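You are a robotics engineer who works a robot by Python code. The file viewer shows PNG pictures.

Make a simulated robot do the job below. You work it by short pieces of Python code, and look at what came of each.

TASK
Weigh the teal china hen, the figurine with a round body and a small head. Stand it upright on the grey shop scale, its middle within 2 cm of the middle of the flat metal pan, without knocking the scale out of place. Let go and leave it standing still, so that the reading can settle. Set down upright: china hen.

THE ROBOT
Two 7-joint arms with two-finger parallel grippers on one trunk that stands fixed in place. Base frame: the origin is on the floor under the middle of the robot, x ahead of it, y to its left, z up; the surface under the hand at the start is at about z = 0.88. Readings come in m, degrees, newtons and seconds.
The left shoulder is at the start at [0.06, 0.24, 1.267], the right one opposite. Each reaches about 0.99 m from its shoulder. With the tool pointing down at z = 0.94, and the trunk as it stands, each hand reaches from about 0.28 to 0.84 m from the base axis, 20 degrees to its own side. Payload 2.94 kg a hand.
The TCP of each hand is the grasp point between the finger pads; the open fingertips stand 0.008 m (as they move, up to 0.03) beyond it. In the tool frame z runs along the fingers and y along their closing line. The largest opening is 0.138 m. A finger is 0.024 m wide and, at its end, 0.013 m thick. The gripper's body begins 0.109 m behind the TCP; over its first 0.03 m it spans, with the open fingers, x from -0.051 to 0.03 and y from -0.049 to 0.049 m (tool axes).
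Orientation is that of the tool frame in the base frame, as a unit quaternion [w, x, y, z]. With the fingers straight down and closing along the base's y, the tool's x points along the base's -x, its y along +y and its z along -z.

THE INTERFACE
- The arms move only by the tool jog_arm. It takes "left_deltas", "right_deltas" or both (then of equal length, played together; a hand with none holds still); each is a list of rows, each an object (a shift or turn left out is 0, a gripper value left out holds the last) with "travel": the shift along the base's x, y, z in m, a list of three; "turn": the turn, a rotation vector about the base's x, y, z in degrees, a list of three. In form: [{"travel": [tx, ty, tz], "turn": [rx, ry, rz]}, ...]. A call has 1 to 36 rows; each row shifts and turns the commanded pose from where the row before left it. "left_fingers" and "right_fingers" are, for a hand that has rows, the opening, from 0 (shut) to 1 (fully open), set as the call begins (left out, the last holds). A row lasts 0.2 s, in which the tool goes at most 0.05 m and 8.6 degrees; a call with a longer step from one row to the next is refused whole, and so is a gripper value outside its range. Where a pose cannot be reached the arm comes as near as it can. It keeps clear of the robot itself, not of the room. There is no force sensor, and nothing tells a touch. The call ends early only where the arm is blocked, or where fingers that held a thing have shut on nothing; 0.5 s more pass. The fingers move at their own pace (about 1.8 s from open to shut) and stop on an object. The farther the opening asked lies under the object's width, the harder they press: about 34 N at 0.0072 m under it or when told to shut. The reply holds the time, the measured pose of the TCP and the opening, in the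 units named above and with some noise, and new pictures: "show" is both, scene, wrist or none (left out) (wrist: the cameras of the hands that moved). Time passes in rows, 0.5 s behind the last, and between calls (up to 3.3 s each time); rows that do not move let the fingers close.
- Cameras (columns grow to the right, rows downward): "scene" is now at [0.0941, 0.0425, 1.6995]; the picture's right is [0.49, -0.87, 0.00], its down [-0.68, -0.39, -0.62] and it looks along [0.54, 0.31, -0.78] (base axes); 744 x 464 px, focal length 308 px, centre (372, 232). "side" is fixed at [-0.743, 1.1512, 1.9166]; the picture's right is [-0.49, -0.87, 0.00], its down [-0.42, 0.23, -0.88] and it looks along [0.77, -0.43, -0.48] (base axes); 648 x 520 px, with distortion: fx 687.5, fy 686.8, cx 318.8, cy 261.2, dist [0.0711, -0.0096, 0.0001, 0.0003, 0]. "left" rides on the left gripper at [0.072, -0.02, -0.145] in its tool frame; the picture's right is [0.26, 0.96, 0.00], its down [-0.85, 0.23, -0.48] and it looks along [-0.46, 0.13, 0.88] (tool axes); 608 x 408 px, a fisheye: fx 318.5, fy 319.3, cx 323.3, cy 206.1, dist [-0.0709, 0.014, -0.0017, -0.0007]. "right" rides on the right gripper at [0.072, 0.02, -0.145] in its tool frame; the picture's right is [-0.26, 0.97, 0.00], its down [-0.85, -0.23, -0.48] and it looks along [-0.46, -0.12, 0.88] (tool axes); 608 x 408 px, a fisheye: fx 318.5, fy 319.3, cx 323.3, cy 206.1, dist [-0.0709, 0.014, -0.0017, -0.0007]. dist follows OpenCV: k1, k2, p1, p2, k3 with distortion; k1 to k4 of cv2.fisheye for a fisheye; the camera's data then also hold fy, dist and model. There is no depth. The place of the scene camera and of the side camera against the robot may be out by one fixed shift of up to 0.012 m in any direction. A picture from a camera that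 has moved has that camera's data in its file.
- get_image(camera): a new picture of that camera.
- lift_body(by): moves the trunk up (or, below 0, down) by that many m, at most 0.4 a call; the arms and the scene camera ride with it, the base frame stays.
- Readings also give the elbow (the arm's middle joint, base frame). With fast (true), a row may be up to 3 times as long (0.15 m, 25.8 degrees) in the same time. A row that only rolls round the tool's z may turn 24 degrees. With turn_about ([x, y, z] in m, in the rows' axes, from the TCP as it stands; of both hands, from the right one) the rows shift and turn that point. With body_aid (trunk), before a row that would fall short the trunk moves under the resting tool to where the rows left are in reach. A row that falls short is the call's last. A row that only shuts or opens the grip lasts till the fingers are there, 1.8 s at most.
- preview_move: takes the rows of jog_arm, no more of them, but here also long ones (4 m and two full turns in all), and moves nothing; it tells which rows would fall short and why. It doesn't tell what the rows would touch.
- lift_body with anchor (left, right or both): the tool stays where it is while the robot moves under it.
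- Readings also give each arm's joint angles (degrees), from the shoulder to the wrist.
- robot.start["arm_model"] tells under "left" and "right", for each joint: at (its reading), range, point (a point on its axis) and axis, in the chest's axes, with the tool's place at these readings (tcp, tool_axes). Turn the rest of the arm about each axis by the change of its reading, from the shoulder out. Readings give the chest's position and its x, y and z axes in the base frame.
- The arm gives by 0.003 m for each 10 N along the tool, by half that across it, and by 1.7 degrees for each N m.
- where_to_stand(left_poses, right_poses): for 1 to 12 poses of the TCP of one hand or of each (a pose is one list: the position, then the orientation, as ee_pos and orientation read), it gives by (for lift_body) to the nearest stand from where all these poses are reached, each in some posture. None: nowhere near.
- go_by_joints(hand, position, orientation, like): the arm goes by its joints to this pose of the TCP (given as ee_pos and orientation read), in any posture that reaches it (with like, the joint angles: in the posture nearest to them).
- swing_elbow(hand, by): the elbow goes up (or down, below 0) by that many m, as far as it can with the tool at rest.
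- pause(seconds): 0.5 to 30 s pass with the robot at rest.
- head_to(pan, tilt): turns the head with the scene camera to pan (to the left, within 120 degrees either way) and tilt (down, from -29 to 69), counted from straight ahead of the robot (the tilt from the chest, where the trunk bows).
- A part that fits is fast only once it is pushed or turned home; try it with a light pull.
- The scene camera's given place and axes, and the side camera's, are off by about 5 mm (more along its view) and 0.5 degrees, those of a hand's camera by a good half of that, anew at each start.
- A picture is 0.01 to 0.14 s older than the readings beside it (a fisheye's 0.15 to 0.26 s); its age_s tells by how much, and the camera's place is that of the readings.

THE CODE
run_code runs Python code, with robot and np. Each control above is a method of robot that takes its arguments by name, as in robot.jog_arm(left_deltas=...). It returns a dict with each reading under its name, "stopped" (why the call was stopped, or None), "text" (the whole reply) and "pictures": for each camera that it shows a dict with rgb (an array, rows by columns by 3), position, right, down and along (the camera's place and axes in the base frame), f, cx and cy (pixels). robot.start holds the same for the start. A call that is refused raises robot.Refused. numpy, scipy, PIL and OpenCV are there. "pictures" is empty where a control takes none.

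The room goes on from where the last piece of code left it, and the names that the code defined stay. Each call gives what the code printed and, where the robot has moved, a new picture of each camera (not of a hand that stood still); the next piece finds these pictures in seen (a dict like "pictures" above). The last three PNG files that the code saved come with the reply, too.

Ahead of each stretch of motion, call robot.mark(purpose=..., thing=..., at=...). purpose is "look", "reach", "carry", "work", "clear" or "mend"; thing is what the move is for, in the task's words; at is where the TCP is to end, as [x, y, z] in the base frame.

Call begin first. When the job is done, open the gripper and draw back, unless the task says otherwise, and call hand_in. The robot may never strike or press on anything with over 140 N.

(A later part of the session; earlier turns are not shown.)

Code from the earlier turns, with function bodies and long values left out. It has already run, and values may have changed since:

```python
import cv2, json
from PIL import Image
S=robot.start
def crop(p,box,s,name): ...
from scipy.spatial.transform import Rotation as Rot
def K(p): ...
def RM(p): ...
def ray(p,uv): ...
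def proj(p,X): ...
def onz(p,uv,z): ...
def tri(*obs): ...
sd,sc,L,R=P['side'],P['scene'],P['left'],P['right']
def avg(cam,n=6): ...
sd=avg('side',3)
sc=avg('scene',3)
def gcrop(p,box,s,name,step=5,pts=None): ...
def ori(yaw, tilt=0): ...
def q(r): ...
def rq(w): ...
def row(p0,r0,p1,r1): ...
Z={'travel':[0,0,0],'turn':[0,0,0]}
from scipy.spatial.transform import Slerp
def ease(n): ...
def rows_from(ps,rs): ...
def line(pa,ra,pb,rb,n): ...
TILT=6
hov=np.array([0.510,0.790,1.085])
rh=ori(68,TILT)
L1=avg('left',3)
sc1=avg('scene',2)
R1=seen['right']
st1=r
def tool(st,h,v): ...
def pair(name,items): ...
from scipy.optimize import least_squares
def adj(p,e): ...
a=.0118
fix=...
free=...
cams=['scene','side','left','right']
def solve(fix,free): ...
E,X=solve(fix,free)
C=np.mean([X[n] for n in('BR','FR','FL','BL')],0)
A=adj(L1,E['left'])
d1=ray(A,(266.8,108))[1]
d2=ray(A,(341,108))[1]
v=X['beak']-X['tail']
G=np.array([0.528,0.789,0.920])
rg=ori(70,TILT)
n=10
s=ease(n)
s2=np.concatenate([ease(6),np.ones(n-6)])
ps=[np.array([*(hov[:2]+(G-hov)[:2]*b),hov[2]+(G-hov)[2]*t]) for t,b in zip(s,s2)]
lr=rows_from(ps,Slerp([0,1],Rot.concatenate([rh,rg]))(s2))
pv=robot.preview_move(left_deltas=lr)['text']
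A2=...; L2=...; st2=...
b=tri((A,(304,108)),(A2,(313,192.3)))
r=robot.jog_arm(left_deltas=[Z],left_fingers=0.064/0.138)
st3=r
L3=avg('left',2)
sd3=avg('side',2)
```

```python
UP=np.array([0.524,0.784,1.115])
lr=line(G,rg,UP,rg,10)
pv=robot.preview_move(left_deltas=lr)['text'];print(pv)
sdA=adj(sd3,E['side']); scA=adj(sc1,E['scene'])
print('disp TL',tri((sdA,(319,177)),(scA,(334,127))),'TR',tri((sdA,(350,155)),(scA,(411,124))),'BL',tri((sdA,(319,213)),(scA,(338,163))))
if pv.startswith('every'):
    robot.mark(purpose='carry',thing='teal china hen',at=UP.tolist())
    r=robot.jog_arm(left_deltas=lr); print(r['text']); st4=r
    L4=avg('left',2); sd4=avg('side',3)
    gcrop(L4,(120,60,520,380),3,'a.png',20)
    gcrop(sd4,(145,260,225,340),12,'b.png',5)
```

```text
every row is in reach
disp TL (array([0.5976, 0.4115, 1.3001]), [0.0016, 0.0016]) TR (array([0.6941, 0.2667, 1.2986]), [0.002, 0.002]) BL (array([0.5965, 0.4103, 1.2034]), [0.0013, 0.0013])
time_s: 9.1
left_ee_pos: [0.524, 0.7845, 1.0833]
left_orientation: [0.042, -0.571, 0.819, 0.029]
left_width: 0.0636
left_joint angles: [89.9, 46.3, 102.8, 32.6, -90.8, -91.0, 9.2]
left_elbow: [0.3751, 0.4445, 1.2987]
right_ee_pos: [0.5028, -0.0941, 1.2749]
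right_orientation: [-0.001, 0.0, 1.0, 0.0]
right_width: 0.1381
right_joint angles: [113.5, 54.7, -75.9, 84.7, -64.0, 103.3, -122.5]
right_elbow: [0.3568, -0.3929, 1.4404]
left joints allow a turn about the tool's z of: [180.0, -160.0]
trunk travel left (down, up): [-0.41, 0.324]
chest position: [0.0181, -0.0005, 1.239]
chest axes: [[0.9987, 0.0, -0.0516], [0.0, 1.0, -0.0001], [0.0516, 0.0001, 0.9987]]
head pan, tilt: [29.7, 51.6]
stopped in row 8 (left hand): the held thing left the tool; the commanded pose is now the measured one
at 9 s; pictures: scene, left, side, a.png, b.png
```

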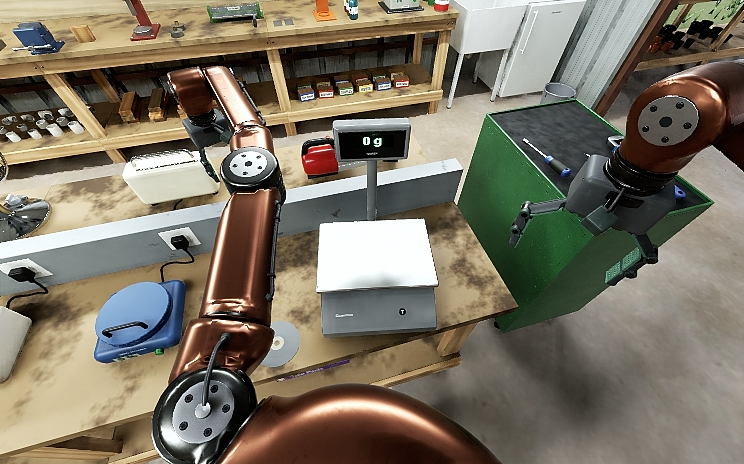

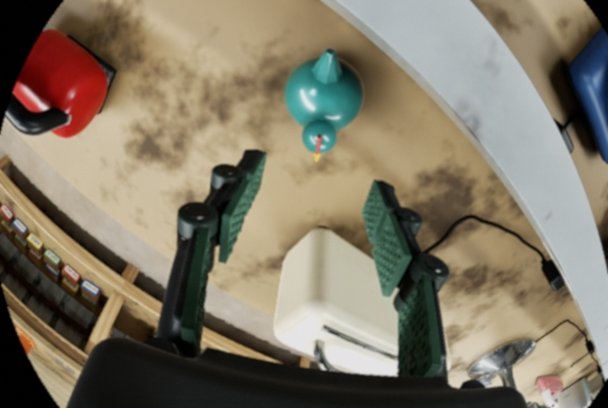

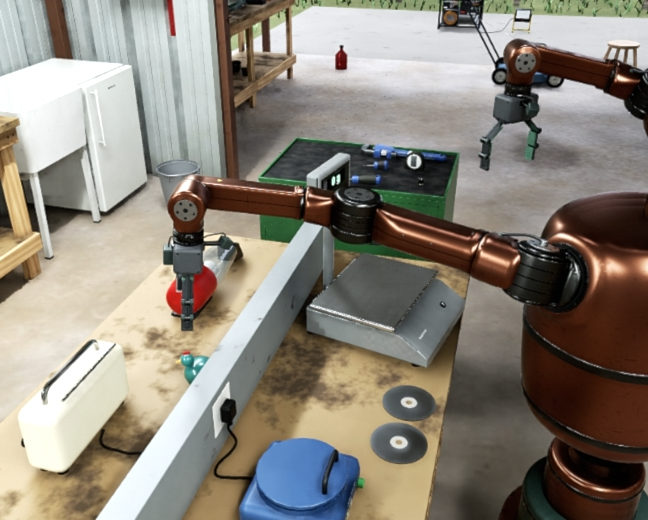

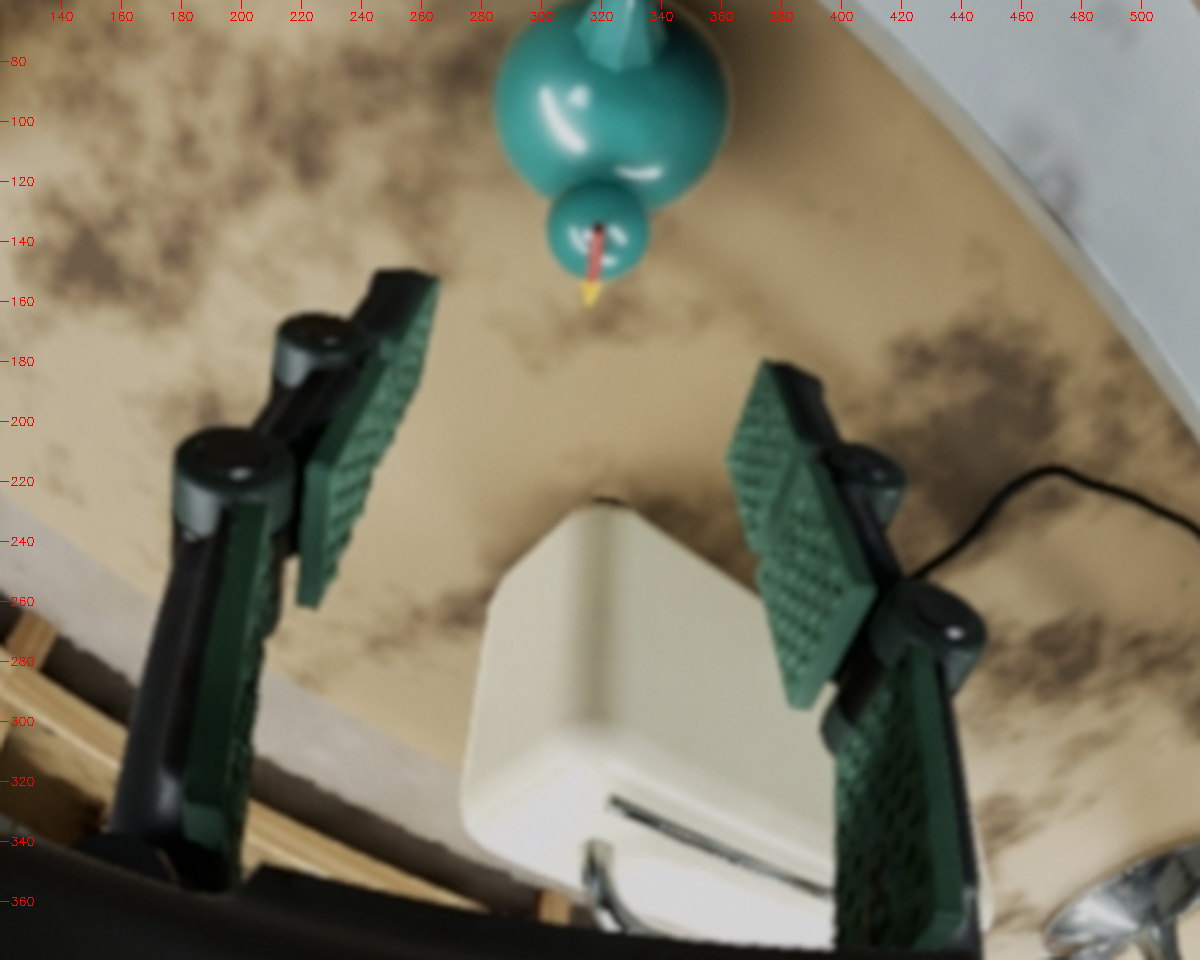

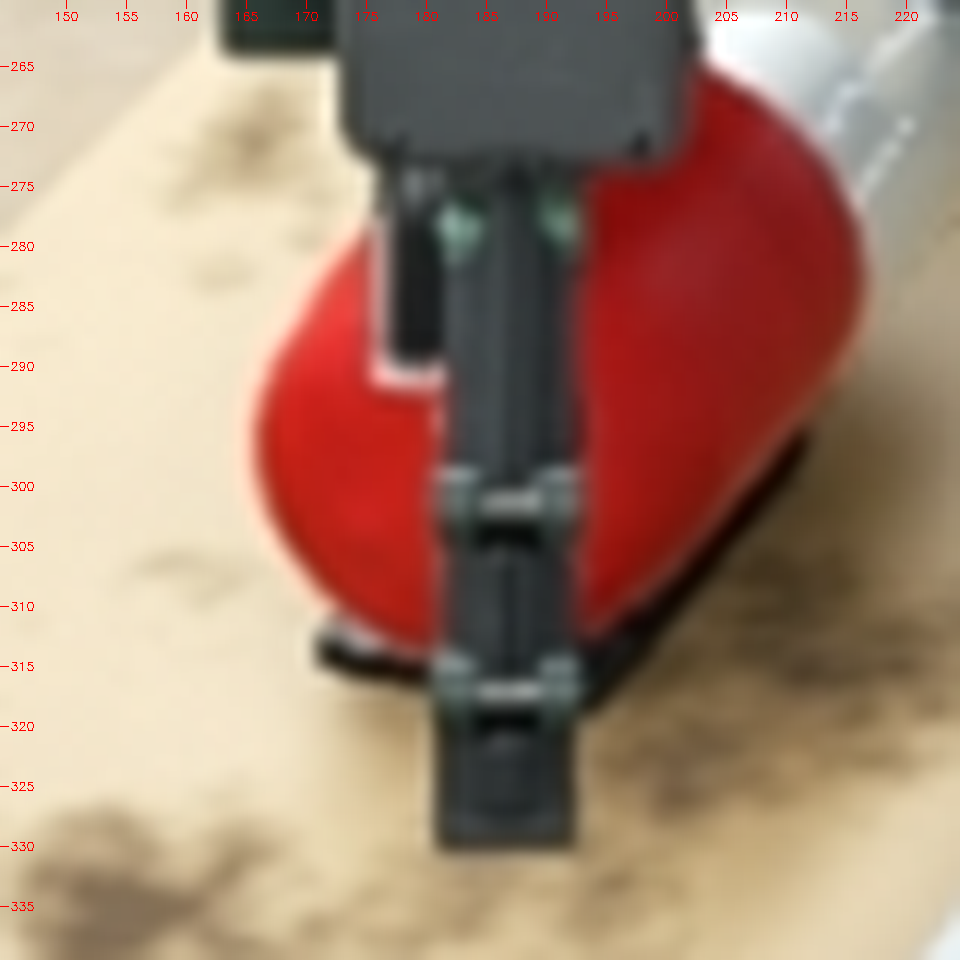

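```python
A3=adj(L3,E['left']);A4=adj(L4,E['left'])
def tipfit(Ap,st,obs):
    def res(x): return np.concatenate([proj(Ap,tool(st,'left',[sx*x[2]+x[3],sy*x[0]+x[4],x[1]]))[0]-uv for sx,sy,uv in obs]+[[x[3]/.0005,x[4]/.001]])
    s=least_squares(res,[.04,.02,.012,0,0],x_scale=.01);return s.x,abs(s.fun).max()
print('open',tipfit(A,st1,[(1,-1,(193.5,150.5)),(-1,-1,(190.5,190)),(1,1,(439,211)),(-1,1,(422.5,243))]))
print('0.110',tipfit(A2,st2,[(1,-1,(223.7,149)),(-1,-1,(219,185)),(1,1,(412.5,196.5)),(-1,1,(398,228))]))
print('0.0636',tipfit(A4,st4,[(1,-1,(265.5,152)),(-1,-1,(259,188)),(1,1,(374,179.5)),(-1,1,(361.5,213.5))]))
# bench height behind the wall by plane sweep
def samp(p,pts):
    uv=proj(p,pts).astype(np.float32); g=cv2.cvtColor(p['rgb'],cv2.COLOR_RGB2GRAY).astype(np.float32)
    return cv2.remap(g,uv[:,0].reshape(N,N),uv[:,1].reshape(N,N),cv2.INTER_LINEAR)
N=80
for cx_,cy_ in ((0.66,0.80),(0.66,0.74)):
  out=[]
  for z in np.arange(0.85,0.9,0.002):
    gx,gy=np.meshgrid(np.linspace(-.04,.04,N)+cx_,np.linspace(-.04,.04,N)+cy_);pts=np.c_[gx.ravel(),gy.ravel(),np.full(N*N,z)]
    i1,i2=samp(A4,pts),samp(A3,pts); m=(cv2.erode(np.minimum(i1,i2),np.ones((15,15)))>65)
    f=lambda i:(cv2.GaussianBlur(i,(0,0),1.5)-cv2.GaussianBlur(i,(0,0),5))[m]
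    out.append((np.corrcoef(f(i1),f(i2))[0,1] if m.sum()>300 else 0,z,m.sum()))
  print(max(out))
def bright(p,g=0.55):
    o=dict(p);o['rgb']=(255*(p['rgb']/255.)**g).astype(np.uint8);return o
gcrop(bright(L3),(190,105,450,320),5,'a.png',10)
gcrop(bright(L4),(270,35,380,175),7,'b.png',10)
gcrop(sd4,(165,340,225,395),15,'c.png',5)
```

```text
open (array([0.0691, 0.0046, 0.0117, 0.    , 0.0001]), np.float64(0.5575729940248664))
0.110 (array([0.0548, 0.014 , 0.0112, 0.    , 0.0007]), np.float64(0.8205952931359093))
0.0636 (array([0.0321, 0.0248, 0.0117, 0.    , 0.0005]), np.float64(0.6596556948032628))
(np.float64(0.9472462049381984), np.float64(0.876), np.int64(4478))
(np.float64(0.9610449718076574), np.float64(0.876), np.int64(6400))
at 9 s; pictures: a.png, b.png, c.png
```

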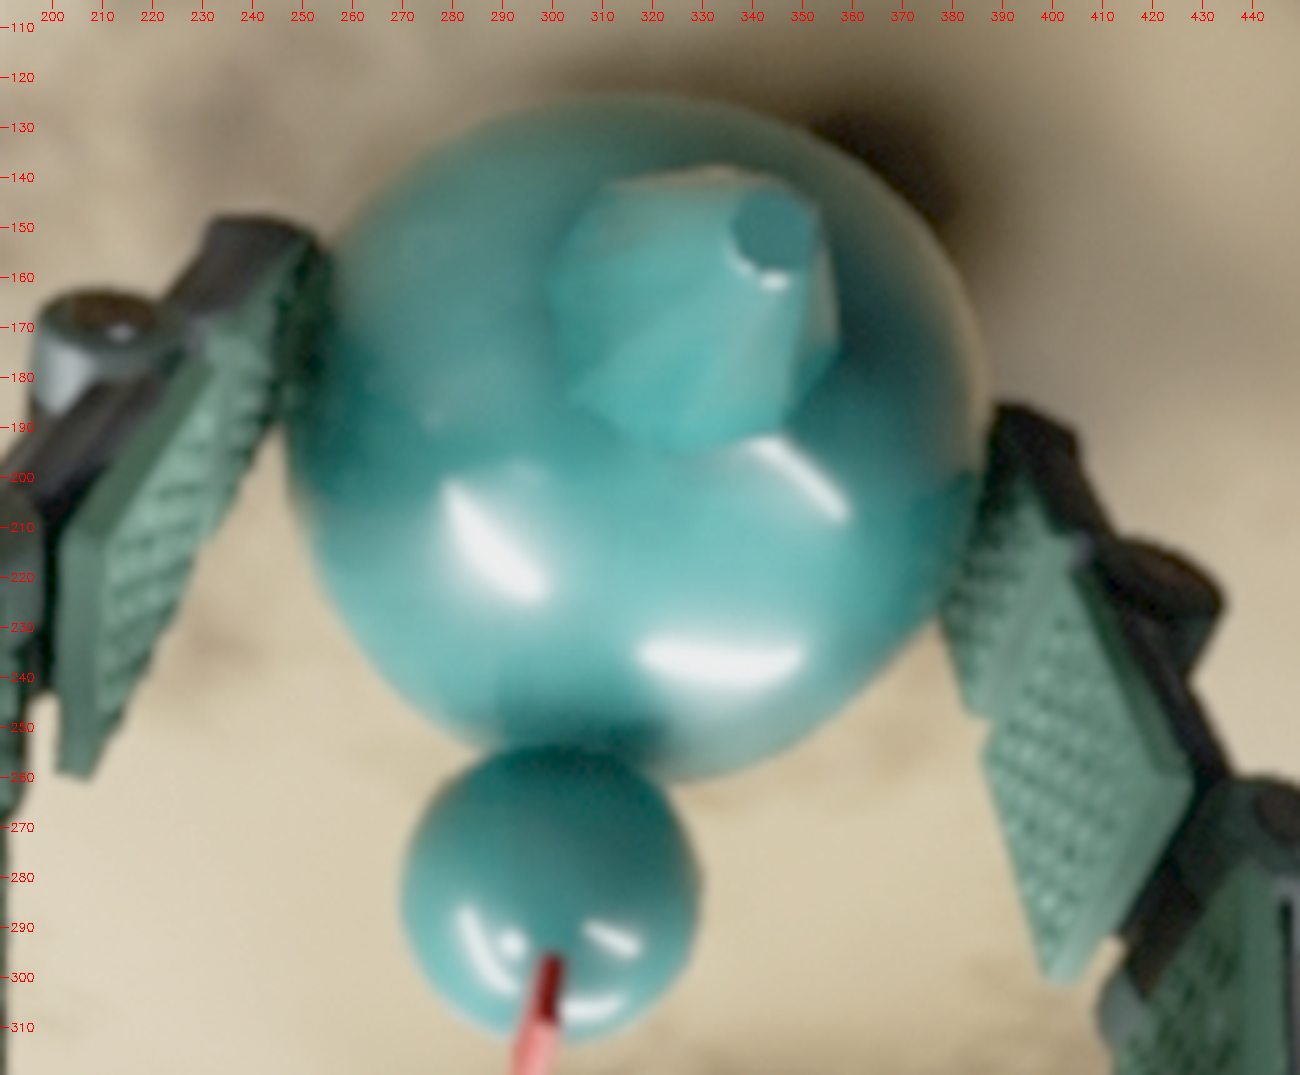

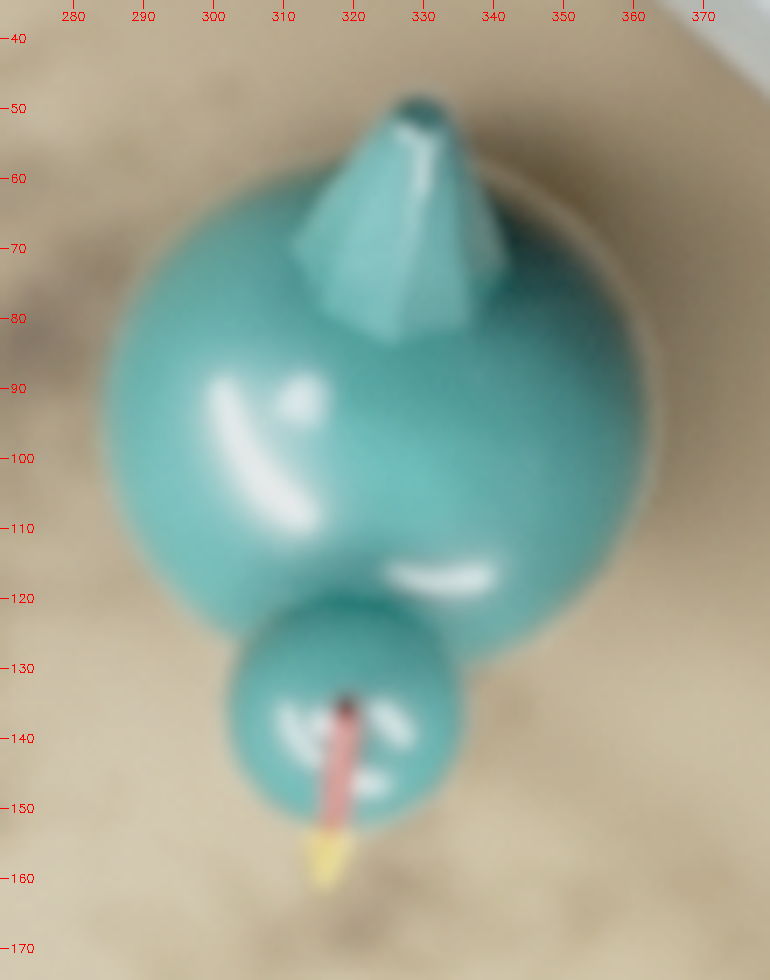

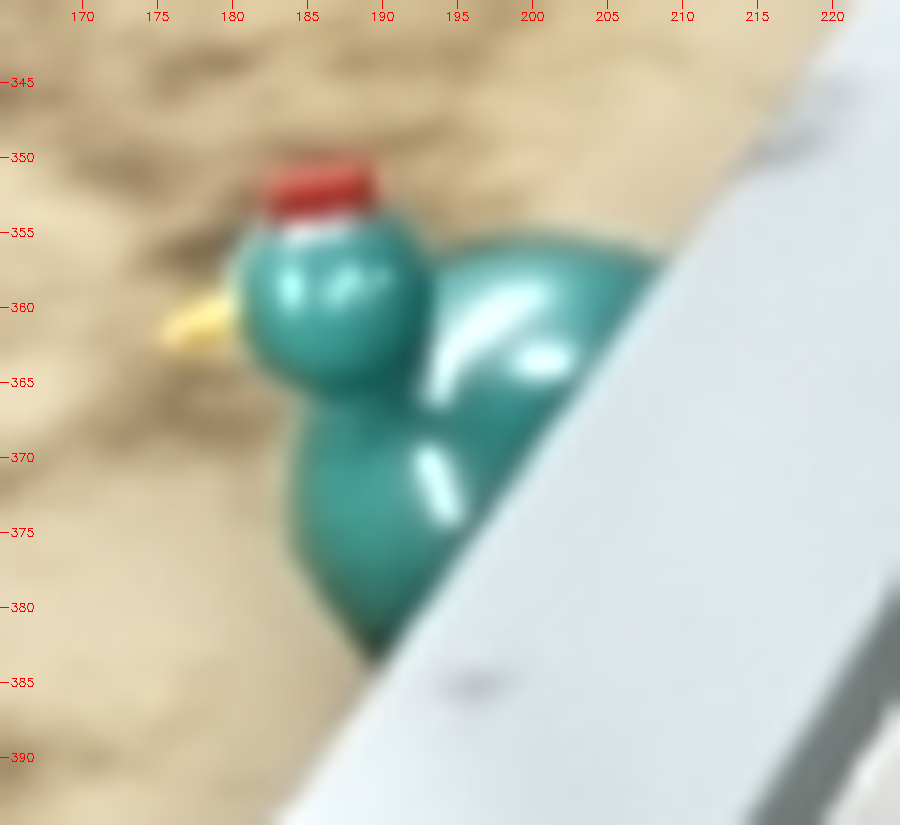

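```python
def intool(Ap,st,uv,x):
    o,d=ray(Ap,uv); Ri=rq(st['left_orientation']).inv(); o=Ri.apply(o-st['left_ee_pos']); d=Ri.apply(d)
    return o+d*(x-o[0])/d[0]
print('loaded')
for n,uv,sx in [('L tip',(251,152),1),('L mid',(232,177),1),('L base',(210.5,213),1),('L base-',(208,260),-1),('R tip',(388,186),1),('R mid',(399,215),1),('R mid-',(383,247),-1),('R mid2-',(385.5,256),-1),('R base',(420,260),1),('R base-',(398,301),-1)]: print(n,intool(A3,st3,uv,sx*.0118))
for n,uv in [('Lj2',(209,168)),('Lj1',(177,212)),('Rj2',(420,221)),('Rj1',(445,273))]: print(n,intool(A3,st3,uv,.013))
print('free')
for n,uv,sx in [('L tip',(265.5,152),1),('L base',(229,217),1),('L base-',(225,262),-1),('R tip',(374,179.5),1),('R base',(403,255),1),('R base-',(383,295),-1)]: print(n,intool(A4,st4,uv,sx*.0118))
for n,uv in [('Lj2',(226,169.5)),('Lj1',(197,214)),('Rj2',(406.5,216)),('Rj1',(429,268))]: print(n,intool(A4,st4,uv,.013))
L5=avg('left',1);L6=avg('left',1); sd5=avg('side',3)
pair('a.png',[(bright(L5),(270,35,380,175),6,None),(bright(L6),(270,35,380,175),6,None)])
gcrop(bright(L6),(150,130,470,390),4,'b.png',10)
pair('c.png',[(sd,(160,340,225,395),10,None),(sd5,(160,340,225,395),10,None)])
```

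```text
loaded
L tip [ 0.0118 -0.0395  0.0122]
L mid [ 0.0118 -0.041  -0.022 ]
L base [ 0.0118 -0.0408 -0.0532]
L base- [-0.0118 -0.0412 -0.051 ]
R tip [0.0118 0.0367 0.0115]
R mid [ 0.0118  0.036  -0.0205]
R mid- [-0.0118  0.0381 -0.0131]
R mid2- [-0.0118  0.0382 -0.0208]
R base [ 0.0118  0.0376 -0.0538]
R base- [-0.0118  0.0387 -0.0524]
Lj2 [ 0.013  -0.0524 -0.0208]
Lj1 [ 0.013  -0.0514 -0.0595]
Rj2 [ 0.013   0.0457 -0.0239]
Rj1 [ 0.013   0.046  -0.0611]
free
L tip [ 0.0118 -0.0318  0.0251]
L base [ 0.0118 -0.0337 -0.0479]
L base- [-0.0118 -0.0338 -0.0456]
R tip [0.0118 0.0325 0.0239]
R base [ 0.0118  0.0338 -0.0476]
R base- [-0.0118  0.0348 -0.0461]
Lj2 [ 0.013  -0.0451 -0.0118]
Lj1 [ 0.013  -0.0448 -0.0528]
Rj2 [ 0.013   0.0428 -0.0156]
Rj1 [ 0.013   0.043  -0.0549]
at 9 s; pictures: a.png, b.png, c.png
```

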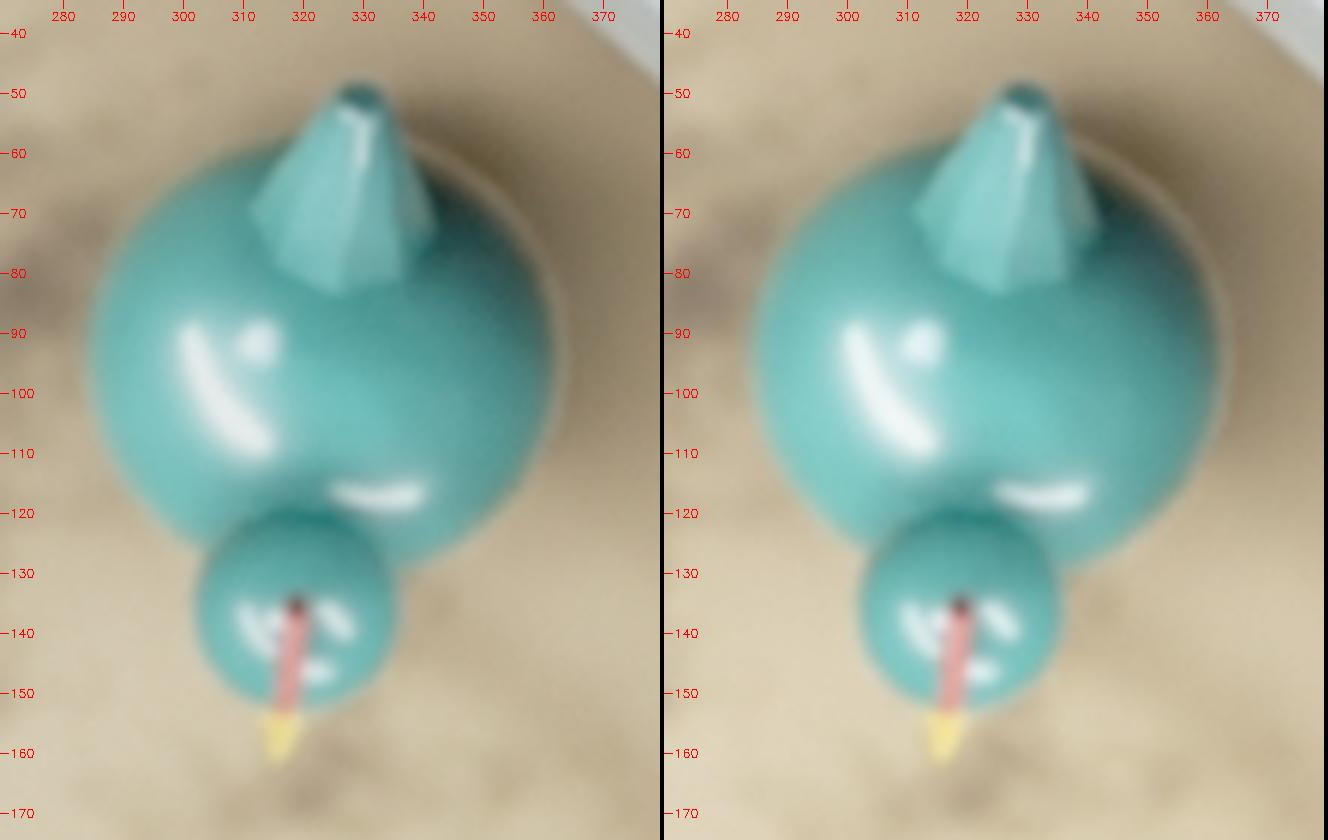

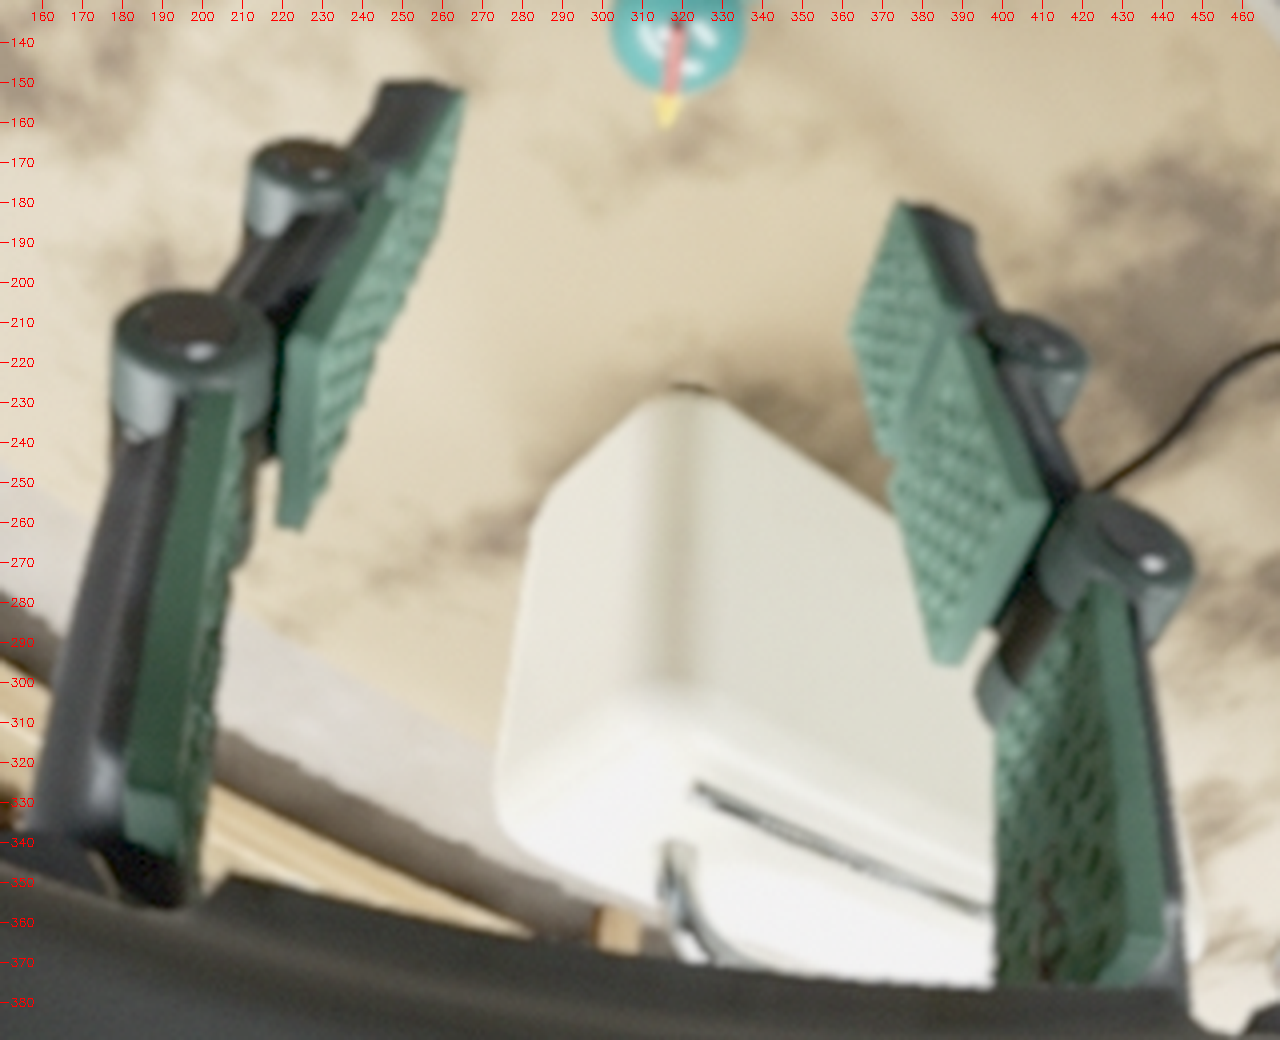

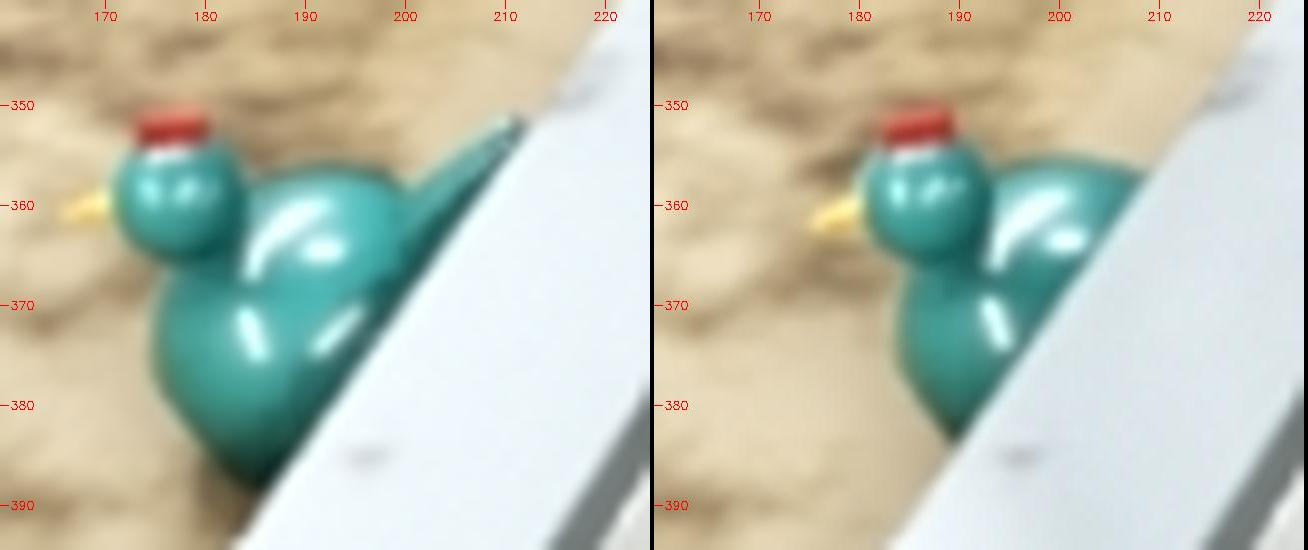

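```python
now=robot.get_image(camera='left'); print(now['text'])
for p in (L1,L2,L3,L4,L6): print(p['position'],p['along'])
Mt=np.array([[0.262,0.965,0],[-0.849,0.2305,-0.476],[-0.459,0.1246,0.8795]]).T
Mt=rq(S['left_orientation']).inv().as_matrix()@RM(L); pt=rq(S['left_orientation']).inv().apply(L['position']-np.array(S['left_ee_pos']));print(pt,Mt.T)
pt=np.array([0.072,-0.02,-0.145])
def tcp_of(p):
    Rm=RM(p)@Mt.T; return p['position']-Rm@pt,Rot.from_matrix(Rm)
for p,st in ((L,S),(L1,st1),(L2,st2),(L3,st3),(L4,st4)):
    print(tcp_of(p)[0],st['left_ee_pos'],rq(st['left_orientation']).inv().apply(p['position']-np.array(st['left_ee_pos'])))
def polar(p,c,r0,r1):
    th=np.radians(np.arange(0,360,0.3)); rr=np.arange(r0,r1,0.1)
    mx=(c[0]+np.outer(rr,np.cos(th))).astype(np.float32); my=(c[1]+np.outer(rr,np.sin(th))).astype(np.float32)
    im=cv2.remap(bright(p)['rgb'],mx,my,cv2.INTER_CUBIC).copy()
    for k in range(int(r0)+1,int(r1),2): cv2.putText(im,str(k),(0,int((k-r0)*10)+4),0,0.35,(255,0,0),1)
    return im
Image.fromarray(np.vstack([polar(L1,(304,108),28,46),polar(L2,(313,192.3),60,78),polar(L4,(323.5,93.5),30,48),polar(sd,(191.5,372.6),10,26)])).save('a.png')
```

```text
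taken
[0.4953 0.7001 1.222 ] [ 0.0897  0.554  -0.8277]
[0.5157 0.6993 1.0572] [ 0.0695  0.5541 -0.8295]
[0.5164 0.7003 1.0577] [ 0.0718  0.554  -0.8295]
[0.5127 0.6955 1.219 ] [ 0.0716  0.5556 -0.8284]
[0.5127 0.6955 1.219 ] [ 0.0716  0.5556 -0.8284]
[ 0.0725 -0.0226 -0.1443] [[ 0.2632  0.9647  0.0019]
 [-0.8479  0.2322 -0.4765]
 [-0.4601  0.1238  0.8792]]
[0.3806 0.5513 1.2036] [0.3811, 0.5539, 1.2043] [ 0.0725 -0.0226 -0.1443]
[0.509  0.7877 1.0851] [0.5091, 0.7894, 1.086] [ 0.0736 -0.0208 -0.1443]
[0.5262 0.7869 0.92  ] [0.5268, 0.7879, 0.9197] [ 0.0725 -0.0203 -0.1456]
[0.5273 0.7879 0.9205] [0.5257, 0.7869, 0.9208] [ 0.0704 -0.021  -0.1447]
[0.5236 0.7834 1.082 ] [0.524, 0.7845, 1.0833] [ 0.0731 -0.0202 -0.1439]
at 9 s; pictures: a.png
```

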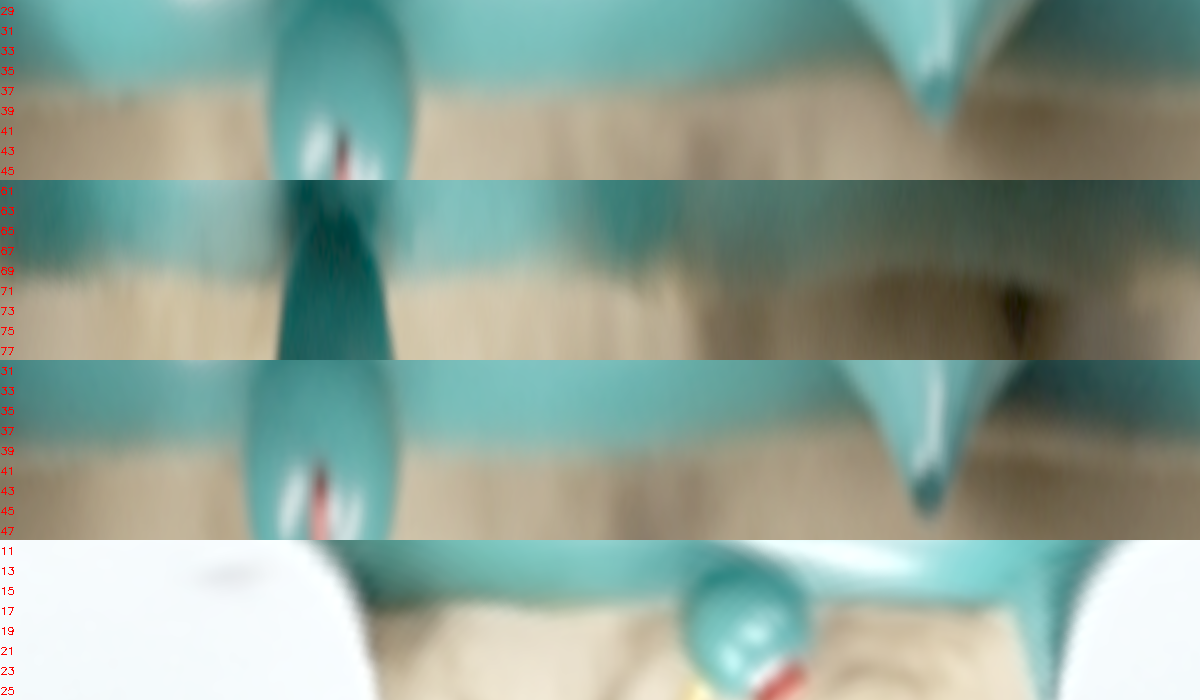

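```python
print('loaded')
for n,uv,sx in [('L tip',(251,152),1),('L mid',(232,177),1),('L base',(210.5,213),1),('L base-',(208,260),-1),('R tip',(388,186),1),('R mid',(399,215),1),('R mid-',(383,247),-1),('R mid2-',(385.5,256),-1),('R base',(420,260),1),('R base-',(398,301),-1)]: print(n,intool(A4,st4,uv,sx*.0118))
for n,uv in [('Lj2',(209,168)),('Lj1',(177,212)),('Rj2',(420,221)),('Rj1',(445,273))]: print(n,intool(A4,st4,uv,.013))
o,d=ray(A4,(317,192)); print('ball in tool',rq(st4['left_orientation']).inv().apply(o+d*0.176-st4['left_ee_pos']))
sdA=adj(sd5,E['side'])
print('head',tri((A4,(319,136)),(sdA,(186.5,359.2))))
print('body',tri((A4,(323.6,93.6)),(sdA,(200.2,372))), onz(A4,(323.6,93.6),0.907))
bk=onz(A4,(315.8,161.5),0.9482);tl=onz(A4,(329.3,50.5),0.9587);v=bk-tl;print(bk,tl,np.degrees(np.arctan2(v[1],v[0])))
pair('a.png',[(bright(L3,.4),(215,135,275,215),10,None),(bright(L3,.4),(360,170,420,250),10,None)])
```

```text
loaded
L tip [ 0.0118 -0.0394  0.02  ]
L mid [ 0.0118 -0.0409 -0.0156]
L base [ 0.0118 -0.0409 -0.0483]
L base- [-0.0118 -0.0409 -0.0471]
R tip [0.0118 0.0405 0.0196]
R mid [ 0.0118  0.0396 -0.014 ]
R mid- [-0.0118  0.0412 -0.0079]
R mid2- [-0.0118  0.0412 -0.0159]
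R base [ 0.0118  0.0412 -0.0488]
R base- [-0.0118  0.0417 -0.0486]
Lj2 [ 0.013  -0.0529 -0.0143]
Lj1 [ 0.013  -0.052  -0.0548]
Rj2 [ 0.013   0.0498 -0.0174]
Rj1 [ 0.013   0.0501 -0.0564]
ball in tool [-0.0001  0.0015  0.0144]
head (array([0.5268, 0.7987, 0.9507]), [0.0011, 0.0011])
body (array([0.5213, 0.7706, 0.9066]), [0.0003, 0.0003]) [0.5215 0.7708 0.907 ]
[0.5331 0.8264 0.9482] [0.5113 0.7213 0.9587] 78.27401672602895
at 9 s; pictures: a.png
```

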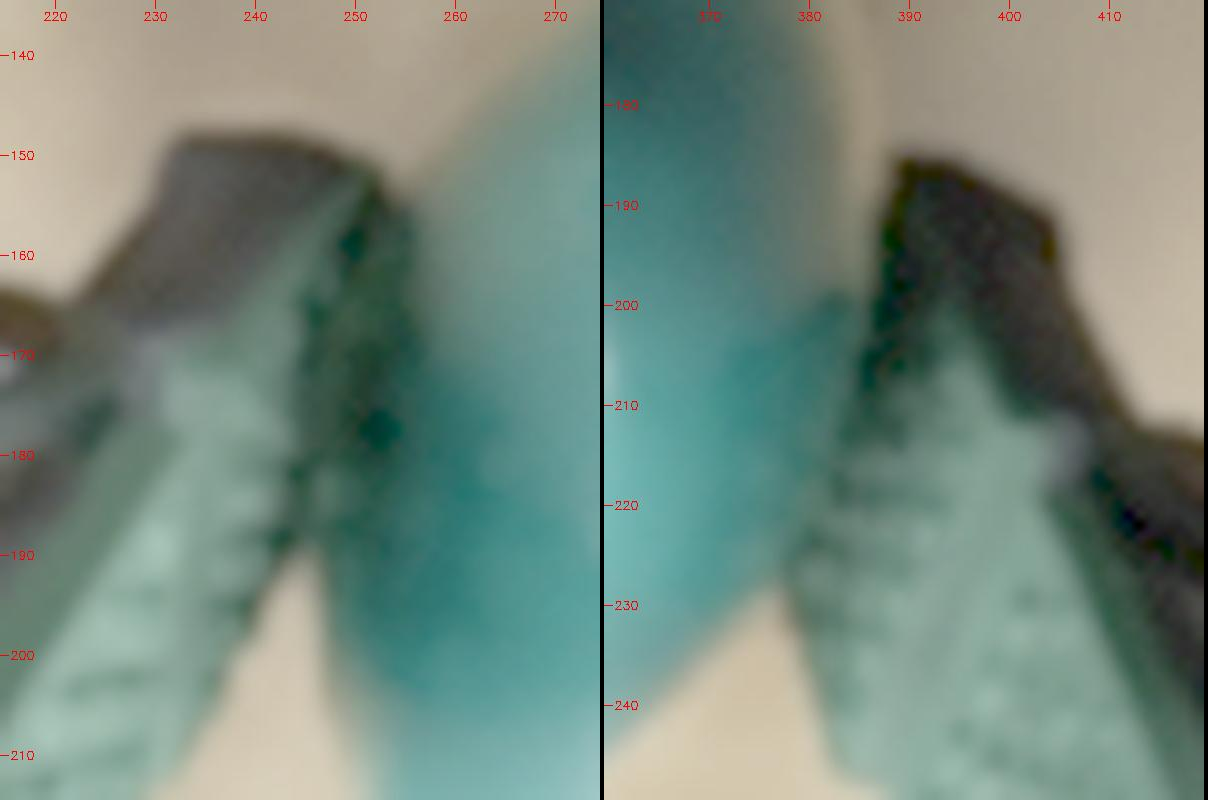

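```python
print('cam centre in side pic at grip',proj(adj(sd3,E['side']),A3['position']))
p4=np.array(st4['left_ee_pos']); r4=rq(st4['left_orientation'])
G2=np.array([0.5220,0.7713,0.9055]); rg2=ori(70,0)
n=11; s=ease(n); s2=np.concatenate([ease(6),np.ones(n-6)])
ps=[np.array([*(p4[:2]+(G2-p4)[:2]*b),p4[2]+(G2-p4)[2]*t]) for t,b in zip(s,s2)]
lr=rows_from(ps,Slerp([0,1],Rot.concatenate([r4,rg2]))(s2))
rest=[{'travel':[0,0,.2]},row(G2+[0,0,.2],rg2,[0.43,0.45,1.1],ori(45)),row(np.array([0.43,0.45,1.1]),ori(45),[.538,.271,1.05],ori(33)),{'travel':[0,0,-.04]},{'travel':[-.02,0,.13]}]
pv=robot.preview_move(left_deltas=lr+rest)['text'];print(pv)
if pv.startswith('every'):
    robot.mark(purpose='mend',thing='teal china hen',at=G2.tolist())
    r=robot.jog_arm(left_deltas=lr,left_fingers=0.78); print(r['text']); st5=r
    L7=avg('left',3); A7=adj(L7,E['left']); sd7=avg('side',2)
    gcrop(L7,(120,60,520,380),3,'a.png',20,proj(A7,[[0.5215,0.7708,0.907]]))
    gcrop(sd7,(150,280,270,400),8,'b.png',10)
```

```text
cam centre in side pic at grip [[225.9171 311.7059]]
every row is in reach
time_s: 11.6
left_ee_pos: [0.5228, 0.7701, 0.9053]
left_orientation: [-0.003, -0.573, 0.82, 0.0]
left_width: 0.1067
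left_joint angles: [72.8, 45.6, 108.1, 22.9, -80.4, -84.9, 14.6]
left_elbow: [0.3598, 0.47, 1.1962]
right_ee_pos: [0.503, -0.0939, 1.2748]
right_orientation: [-0.001, 0.0, 1.0, 0.0]
right_width: 0.1381
right_joint angles: [113.5, 54.8, -75.9, 84.7, -64.0, 103.2, -122.5]
right_elbow: [0.3568, -0.3929, 1.4404]
left joints allow a turn about the tool's z of: [180.0, -150.0]
trunk travel left (down, up): [-0.41, 0.324]
chest position: [0.0182, -0.0002, 1.239]
chest axes: [[0.9987, 0.0, -0.0517], [0.0, 1.0, -0.0004], [0.0517, 0.0004, 0.9987]]
head pan, tilt: [29.7, 51.6]
at 12 s; pictures: scene, left, side, a.png, b.png
```

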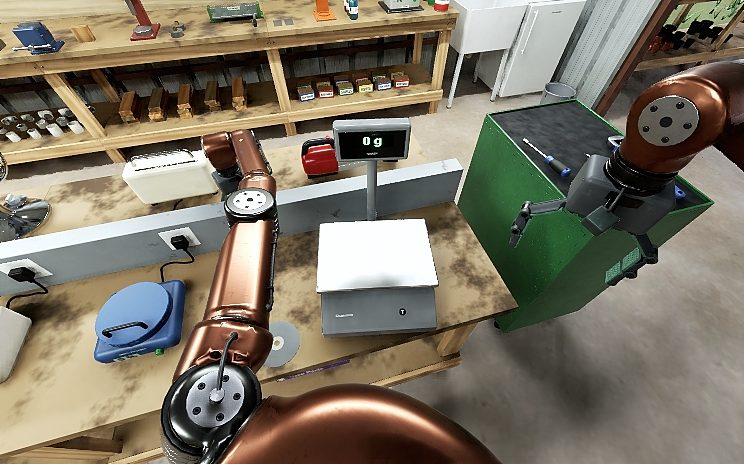

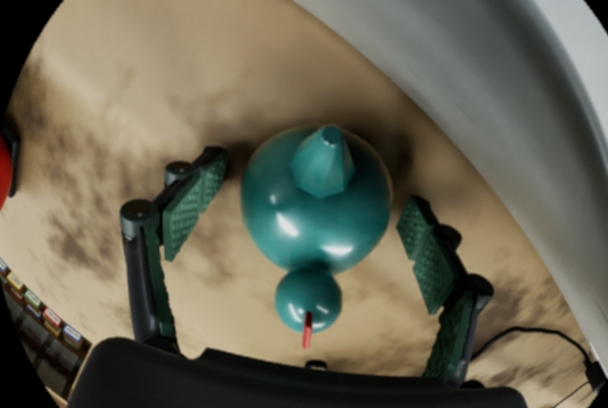

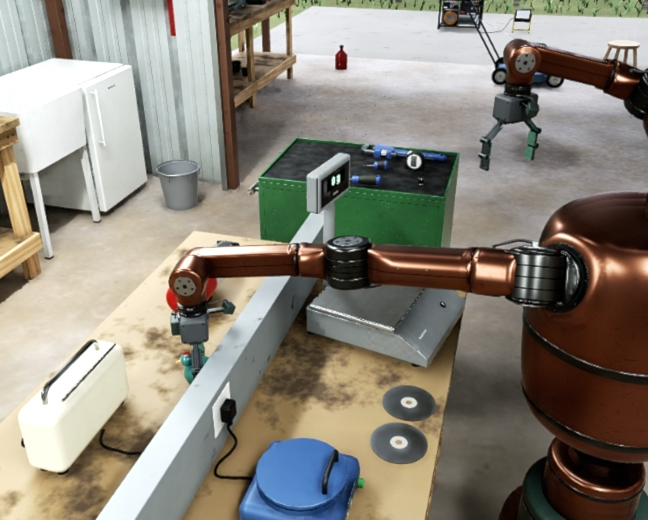

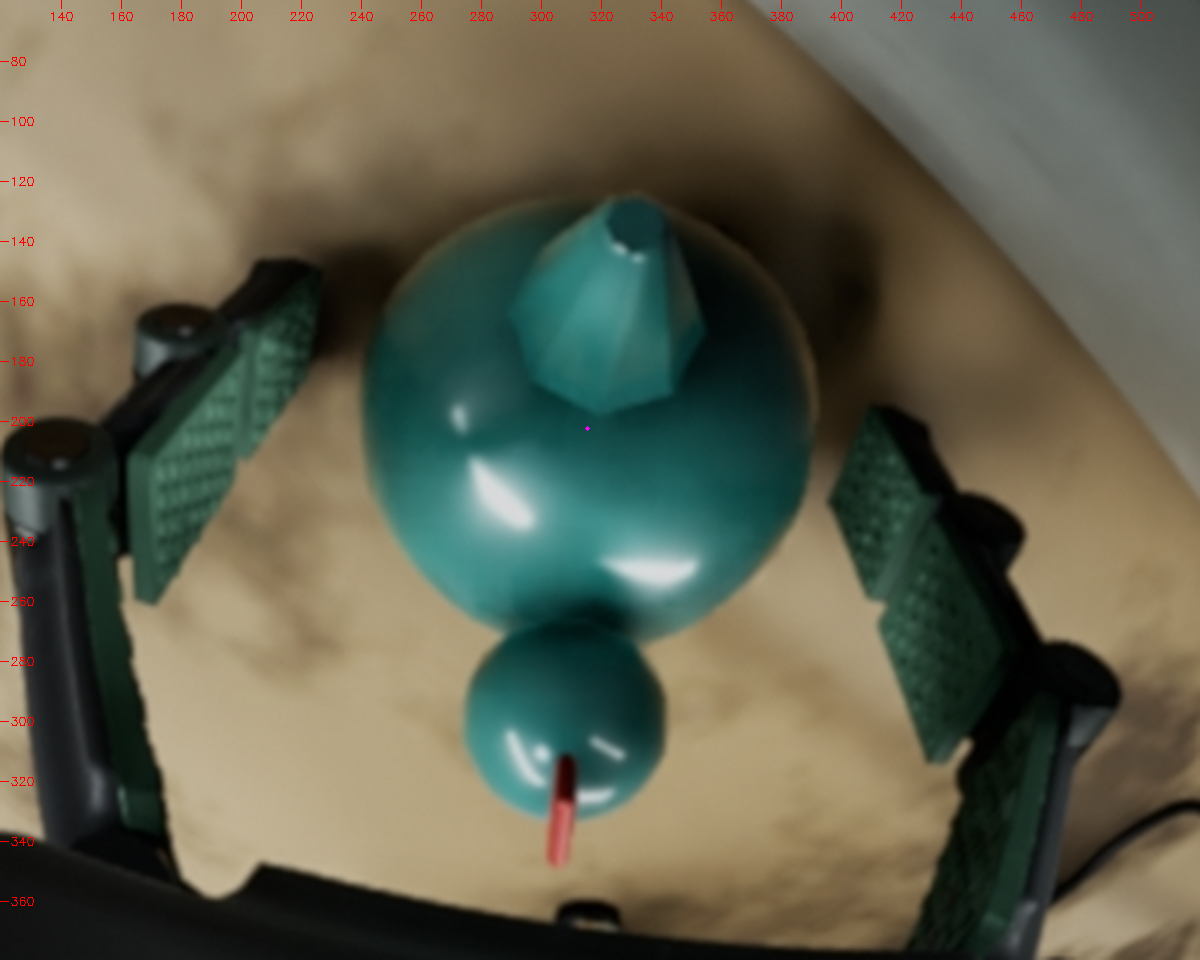

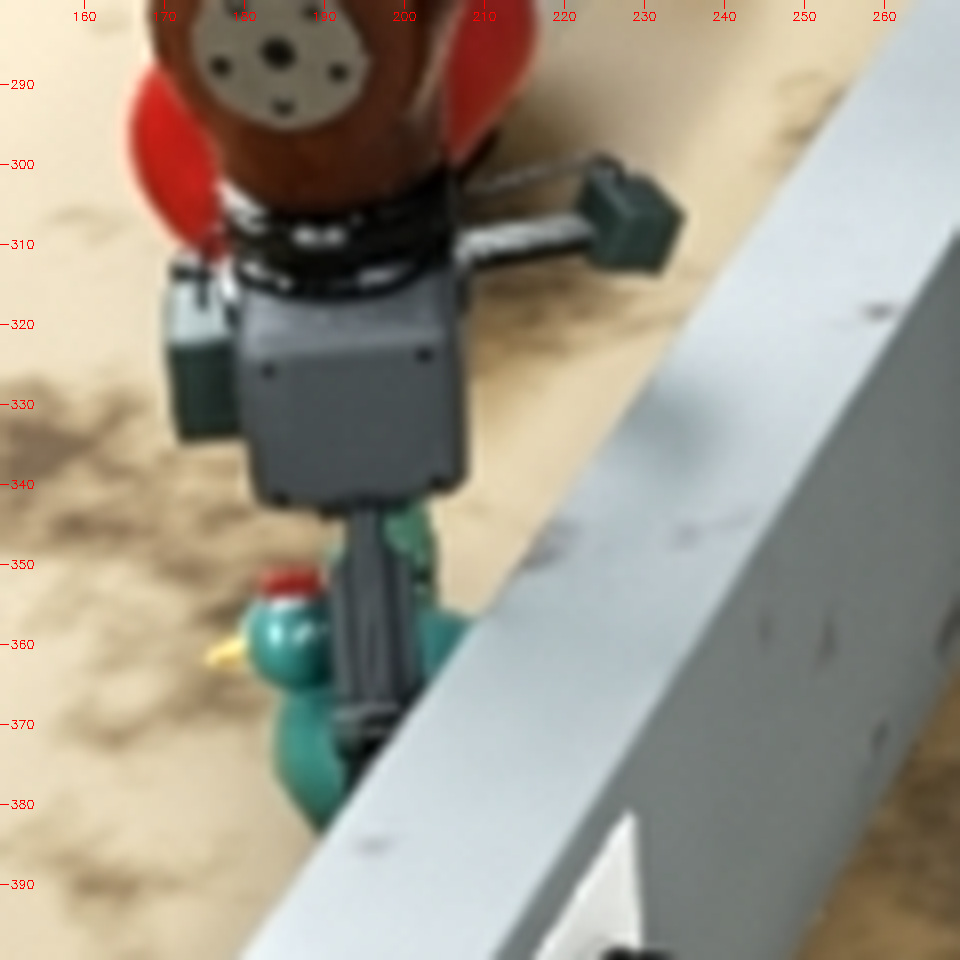

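```python
robot.mark(purpose='mend',thing='teal china hen',at=G2.tolist())
r=robot.jog_arm(left_deltas=[Z,Z],left_fingers=0.058/0.138); st6=r; print(r['time_s'],r['left_ee_pos'],r['left_width'],r['stopped'])
L8=avg('left',2)
P1=G2+[0,0,.012]
robot.mark(purpose='carry',thing='teal china hen',at=P1.tolist())
r=robot.jog_arm(left_deltas=line(G2,rg2,P1,rg2,4)); st7=r; print(r['time_s'],r['left_ee_pos'],r['left_width'],r['stopped'])
L9=avg('left',2)
print(L7['position'],L8['position'],L9['position'])
pair('a.png',[(bright(L8),(190,105,450,360),3,None),(bright(L9),(190,105,450,360),3,None)])
```

```text
13.0 [0.5216, 0.7712, 0.9087] 0.0781 None
15.3 [0.5215, 0.771, 0.9166] 0.0781 None
[0.517  0.6974 1.0489] [0.516  0.6952 1.0538] [0.5166 0.6961 1.0624]
at 15 s; pictures: scene, left, side, a.png
```

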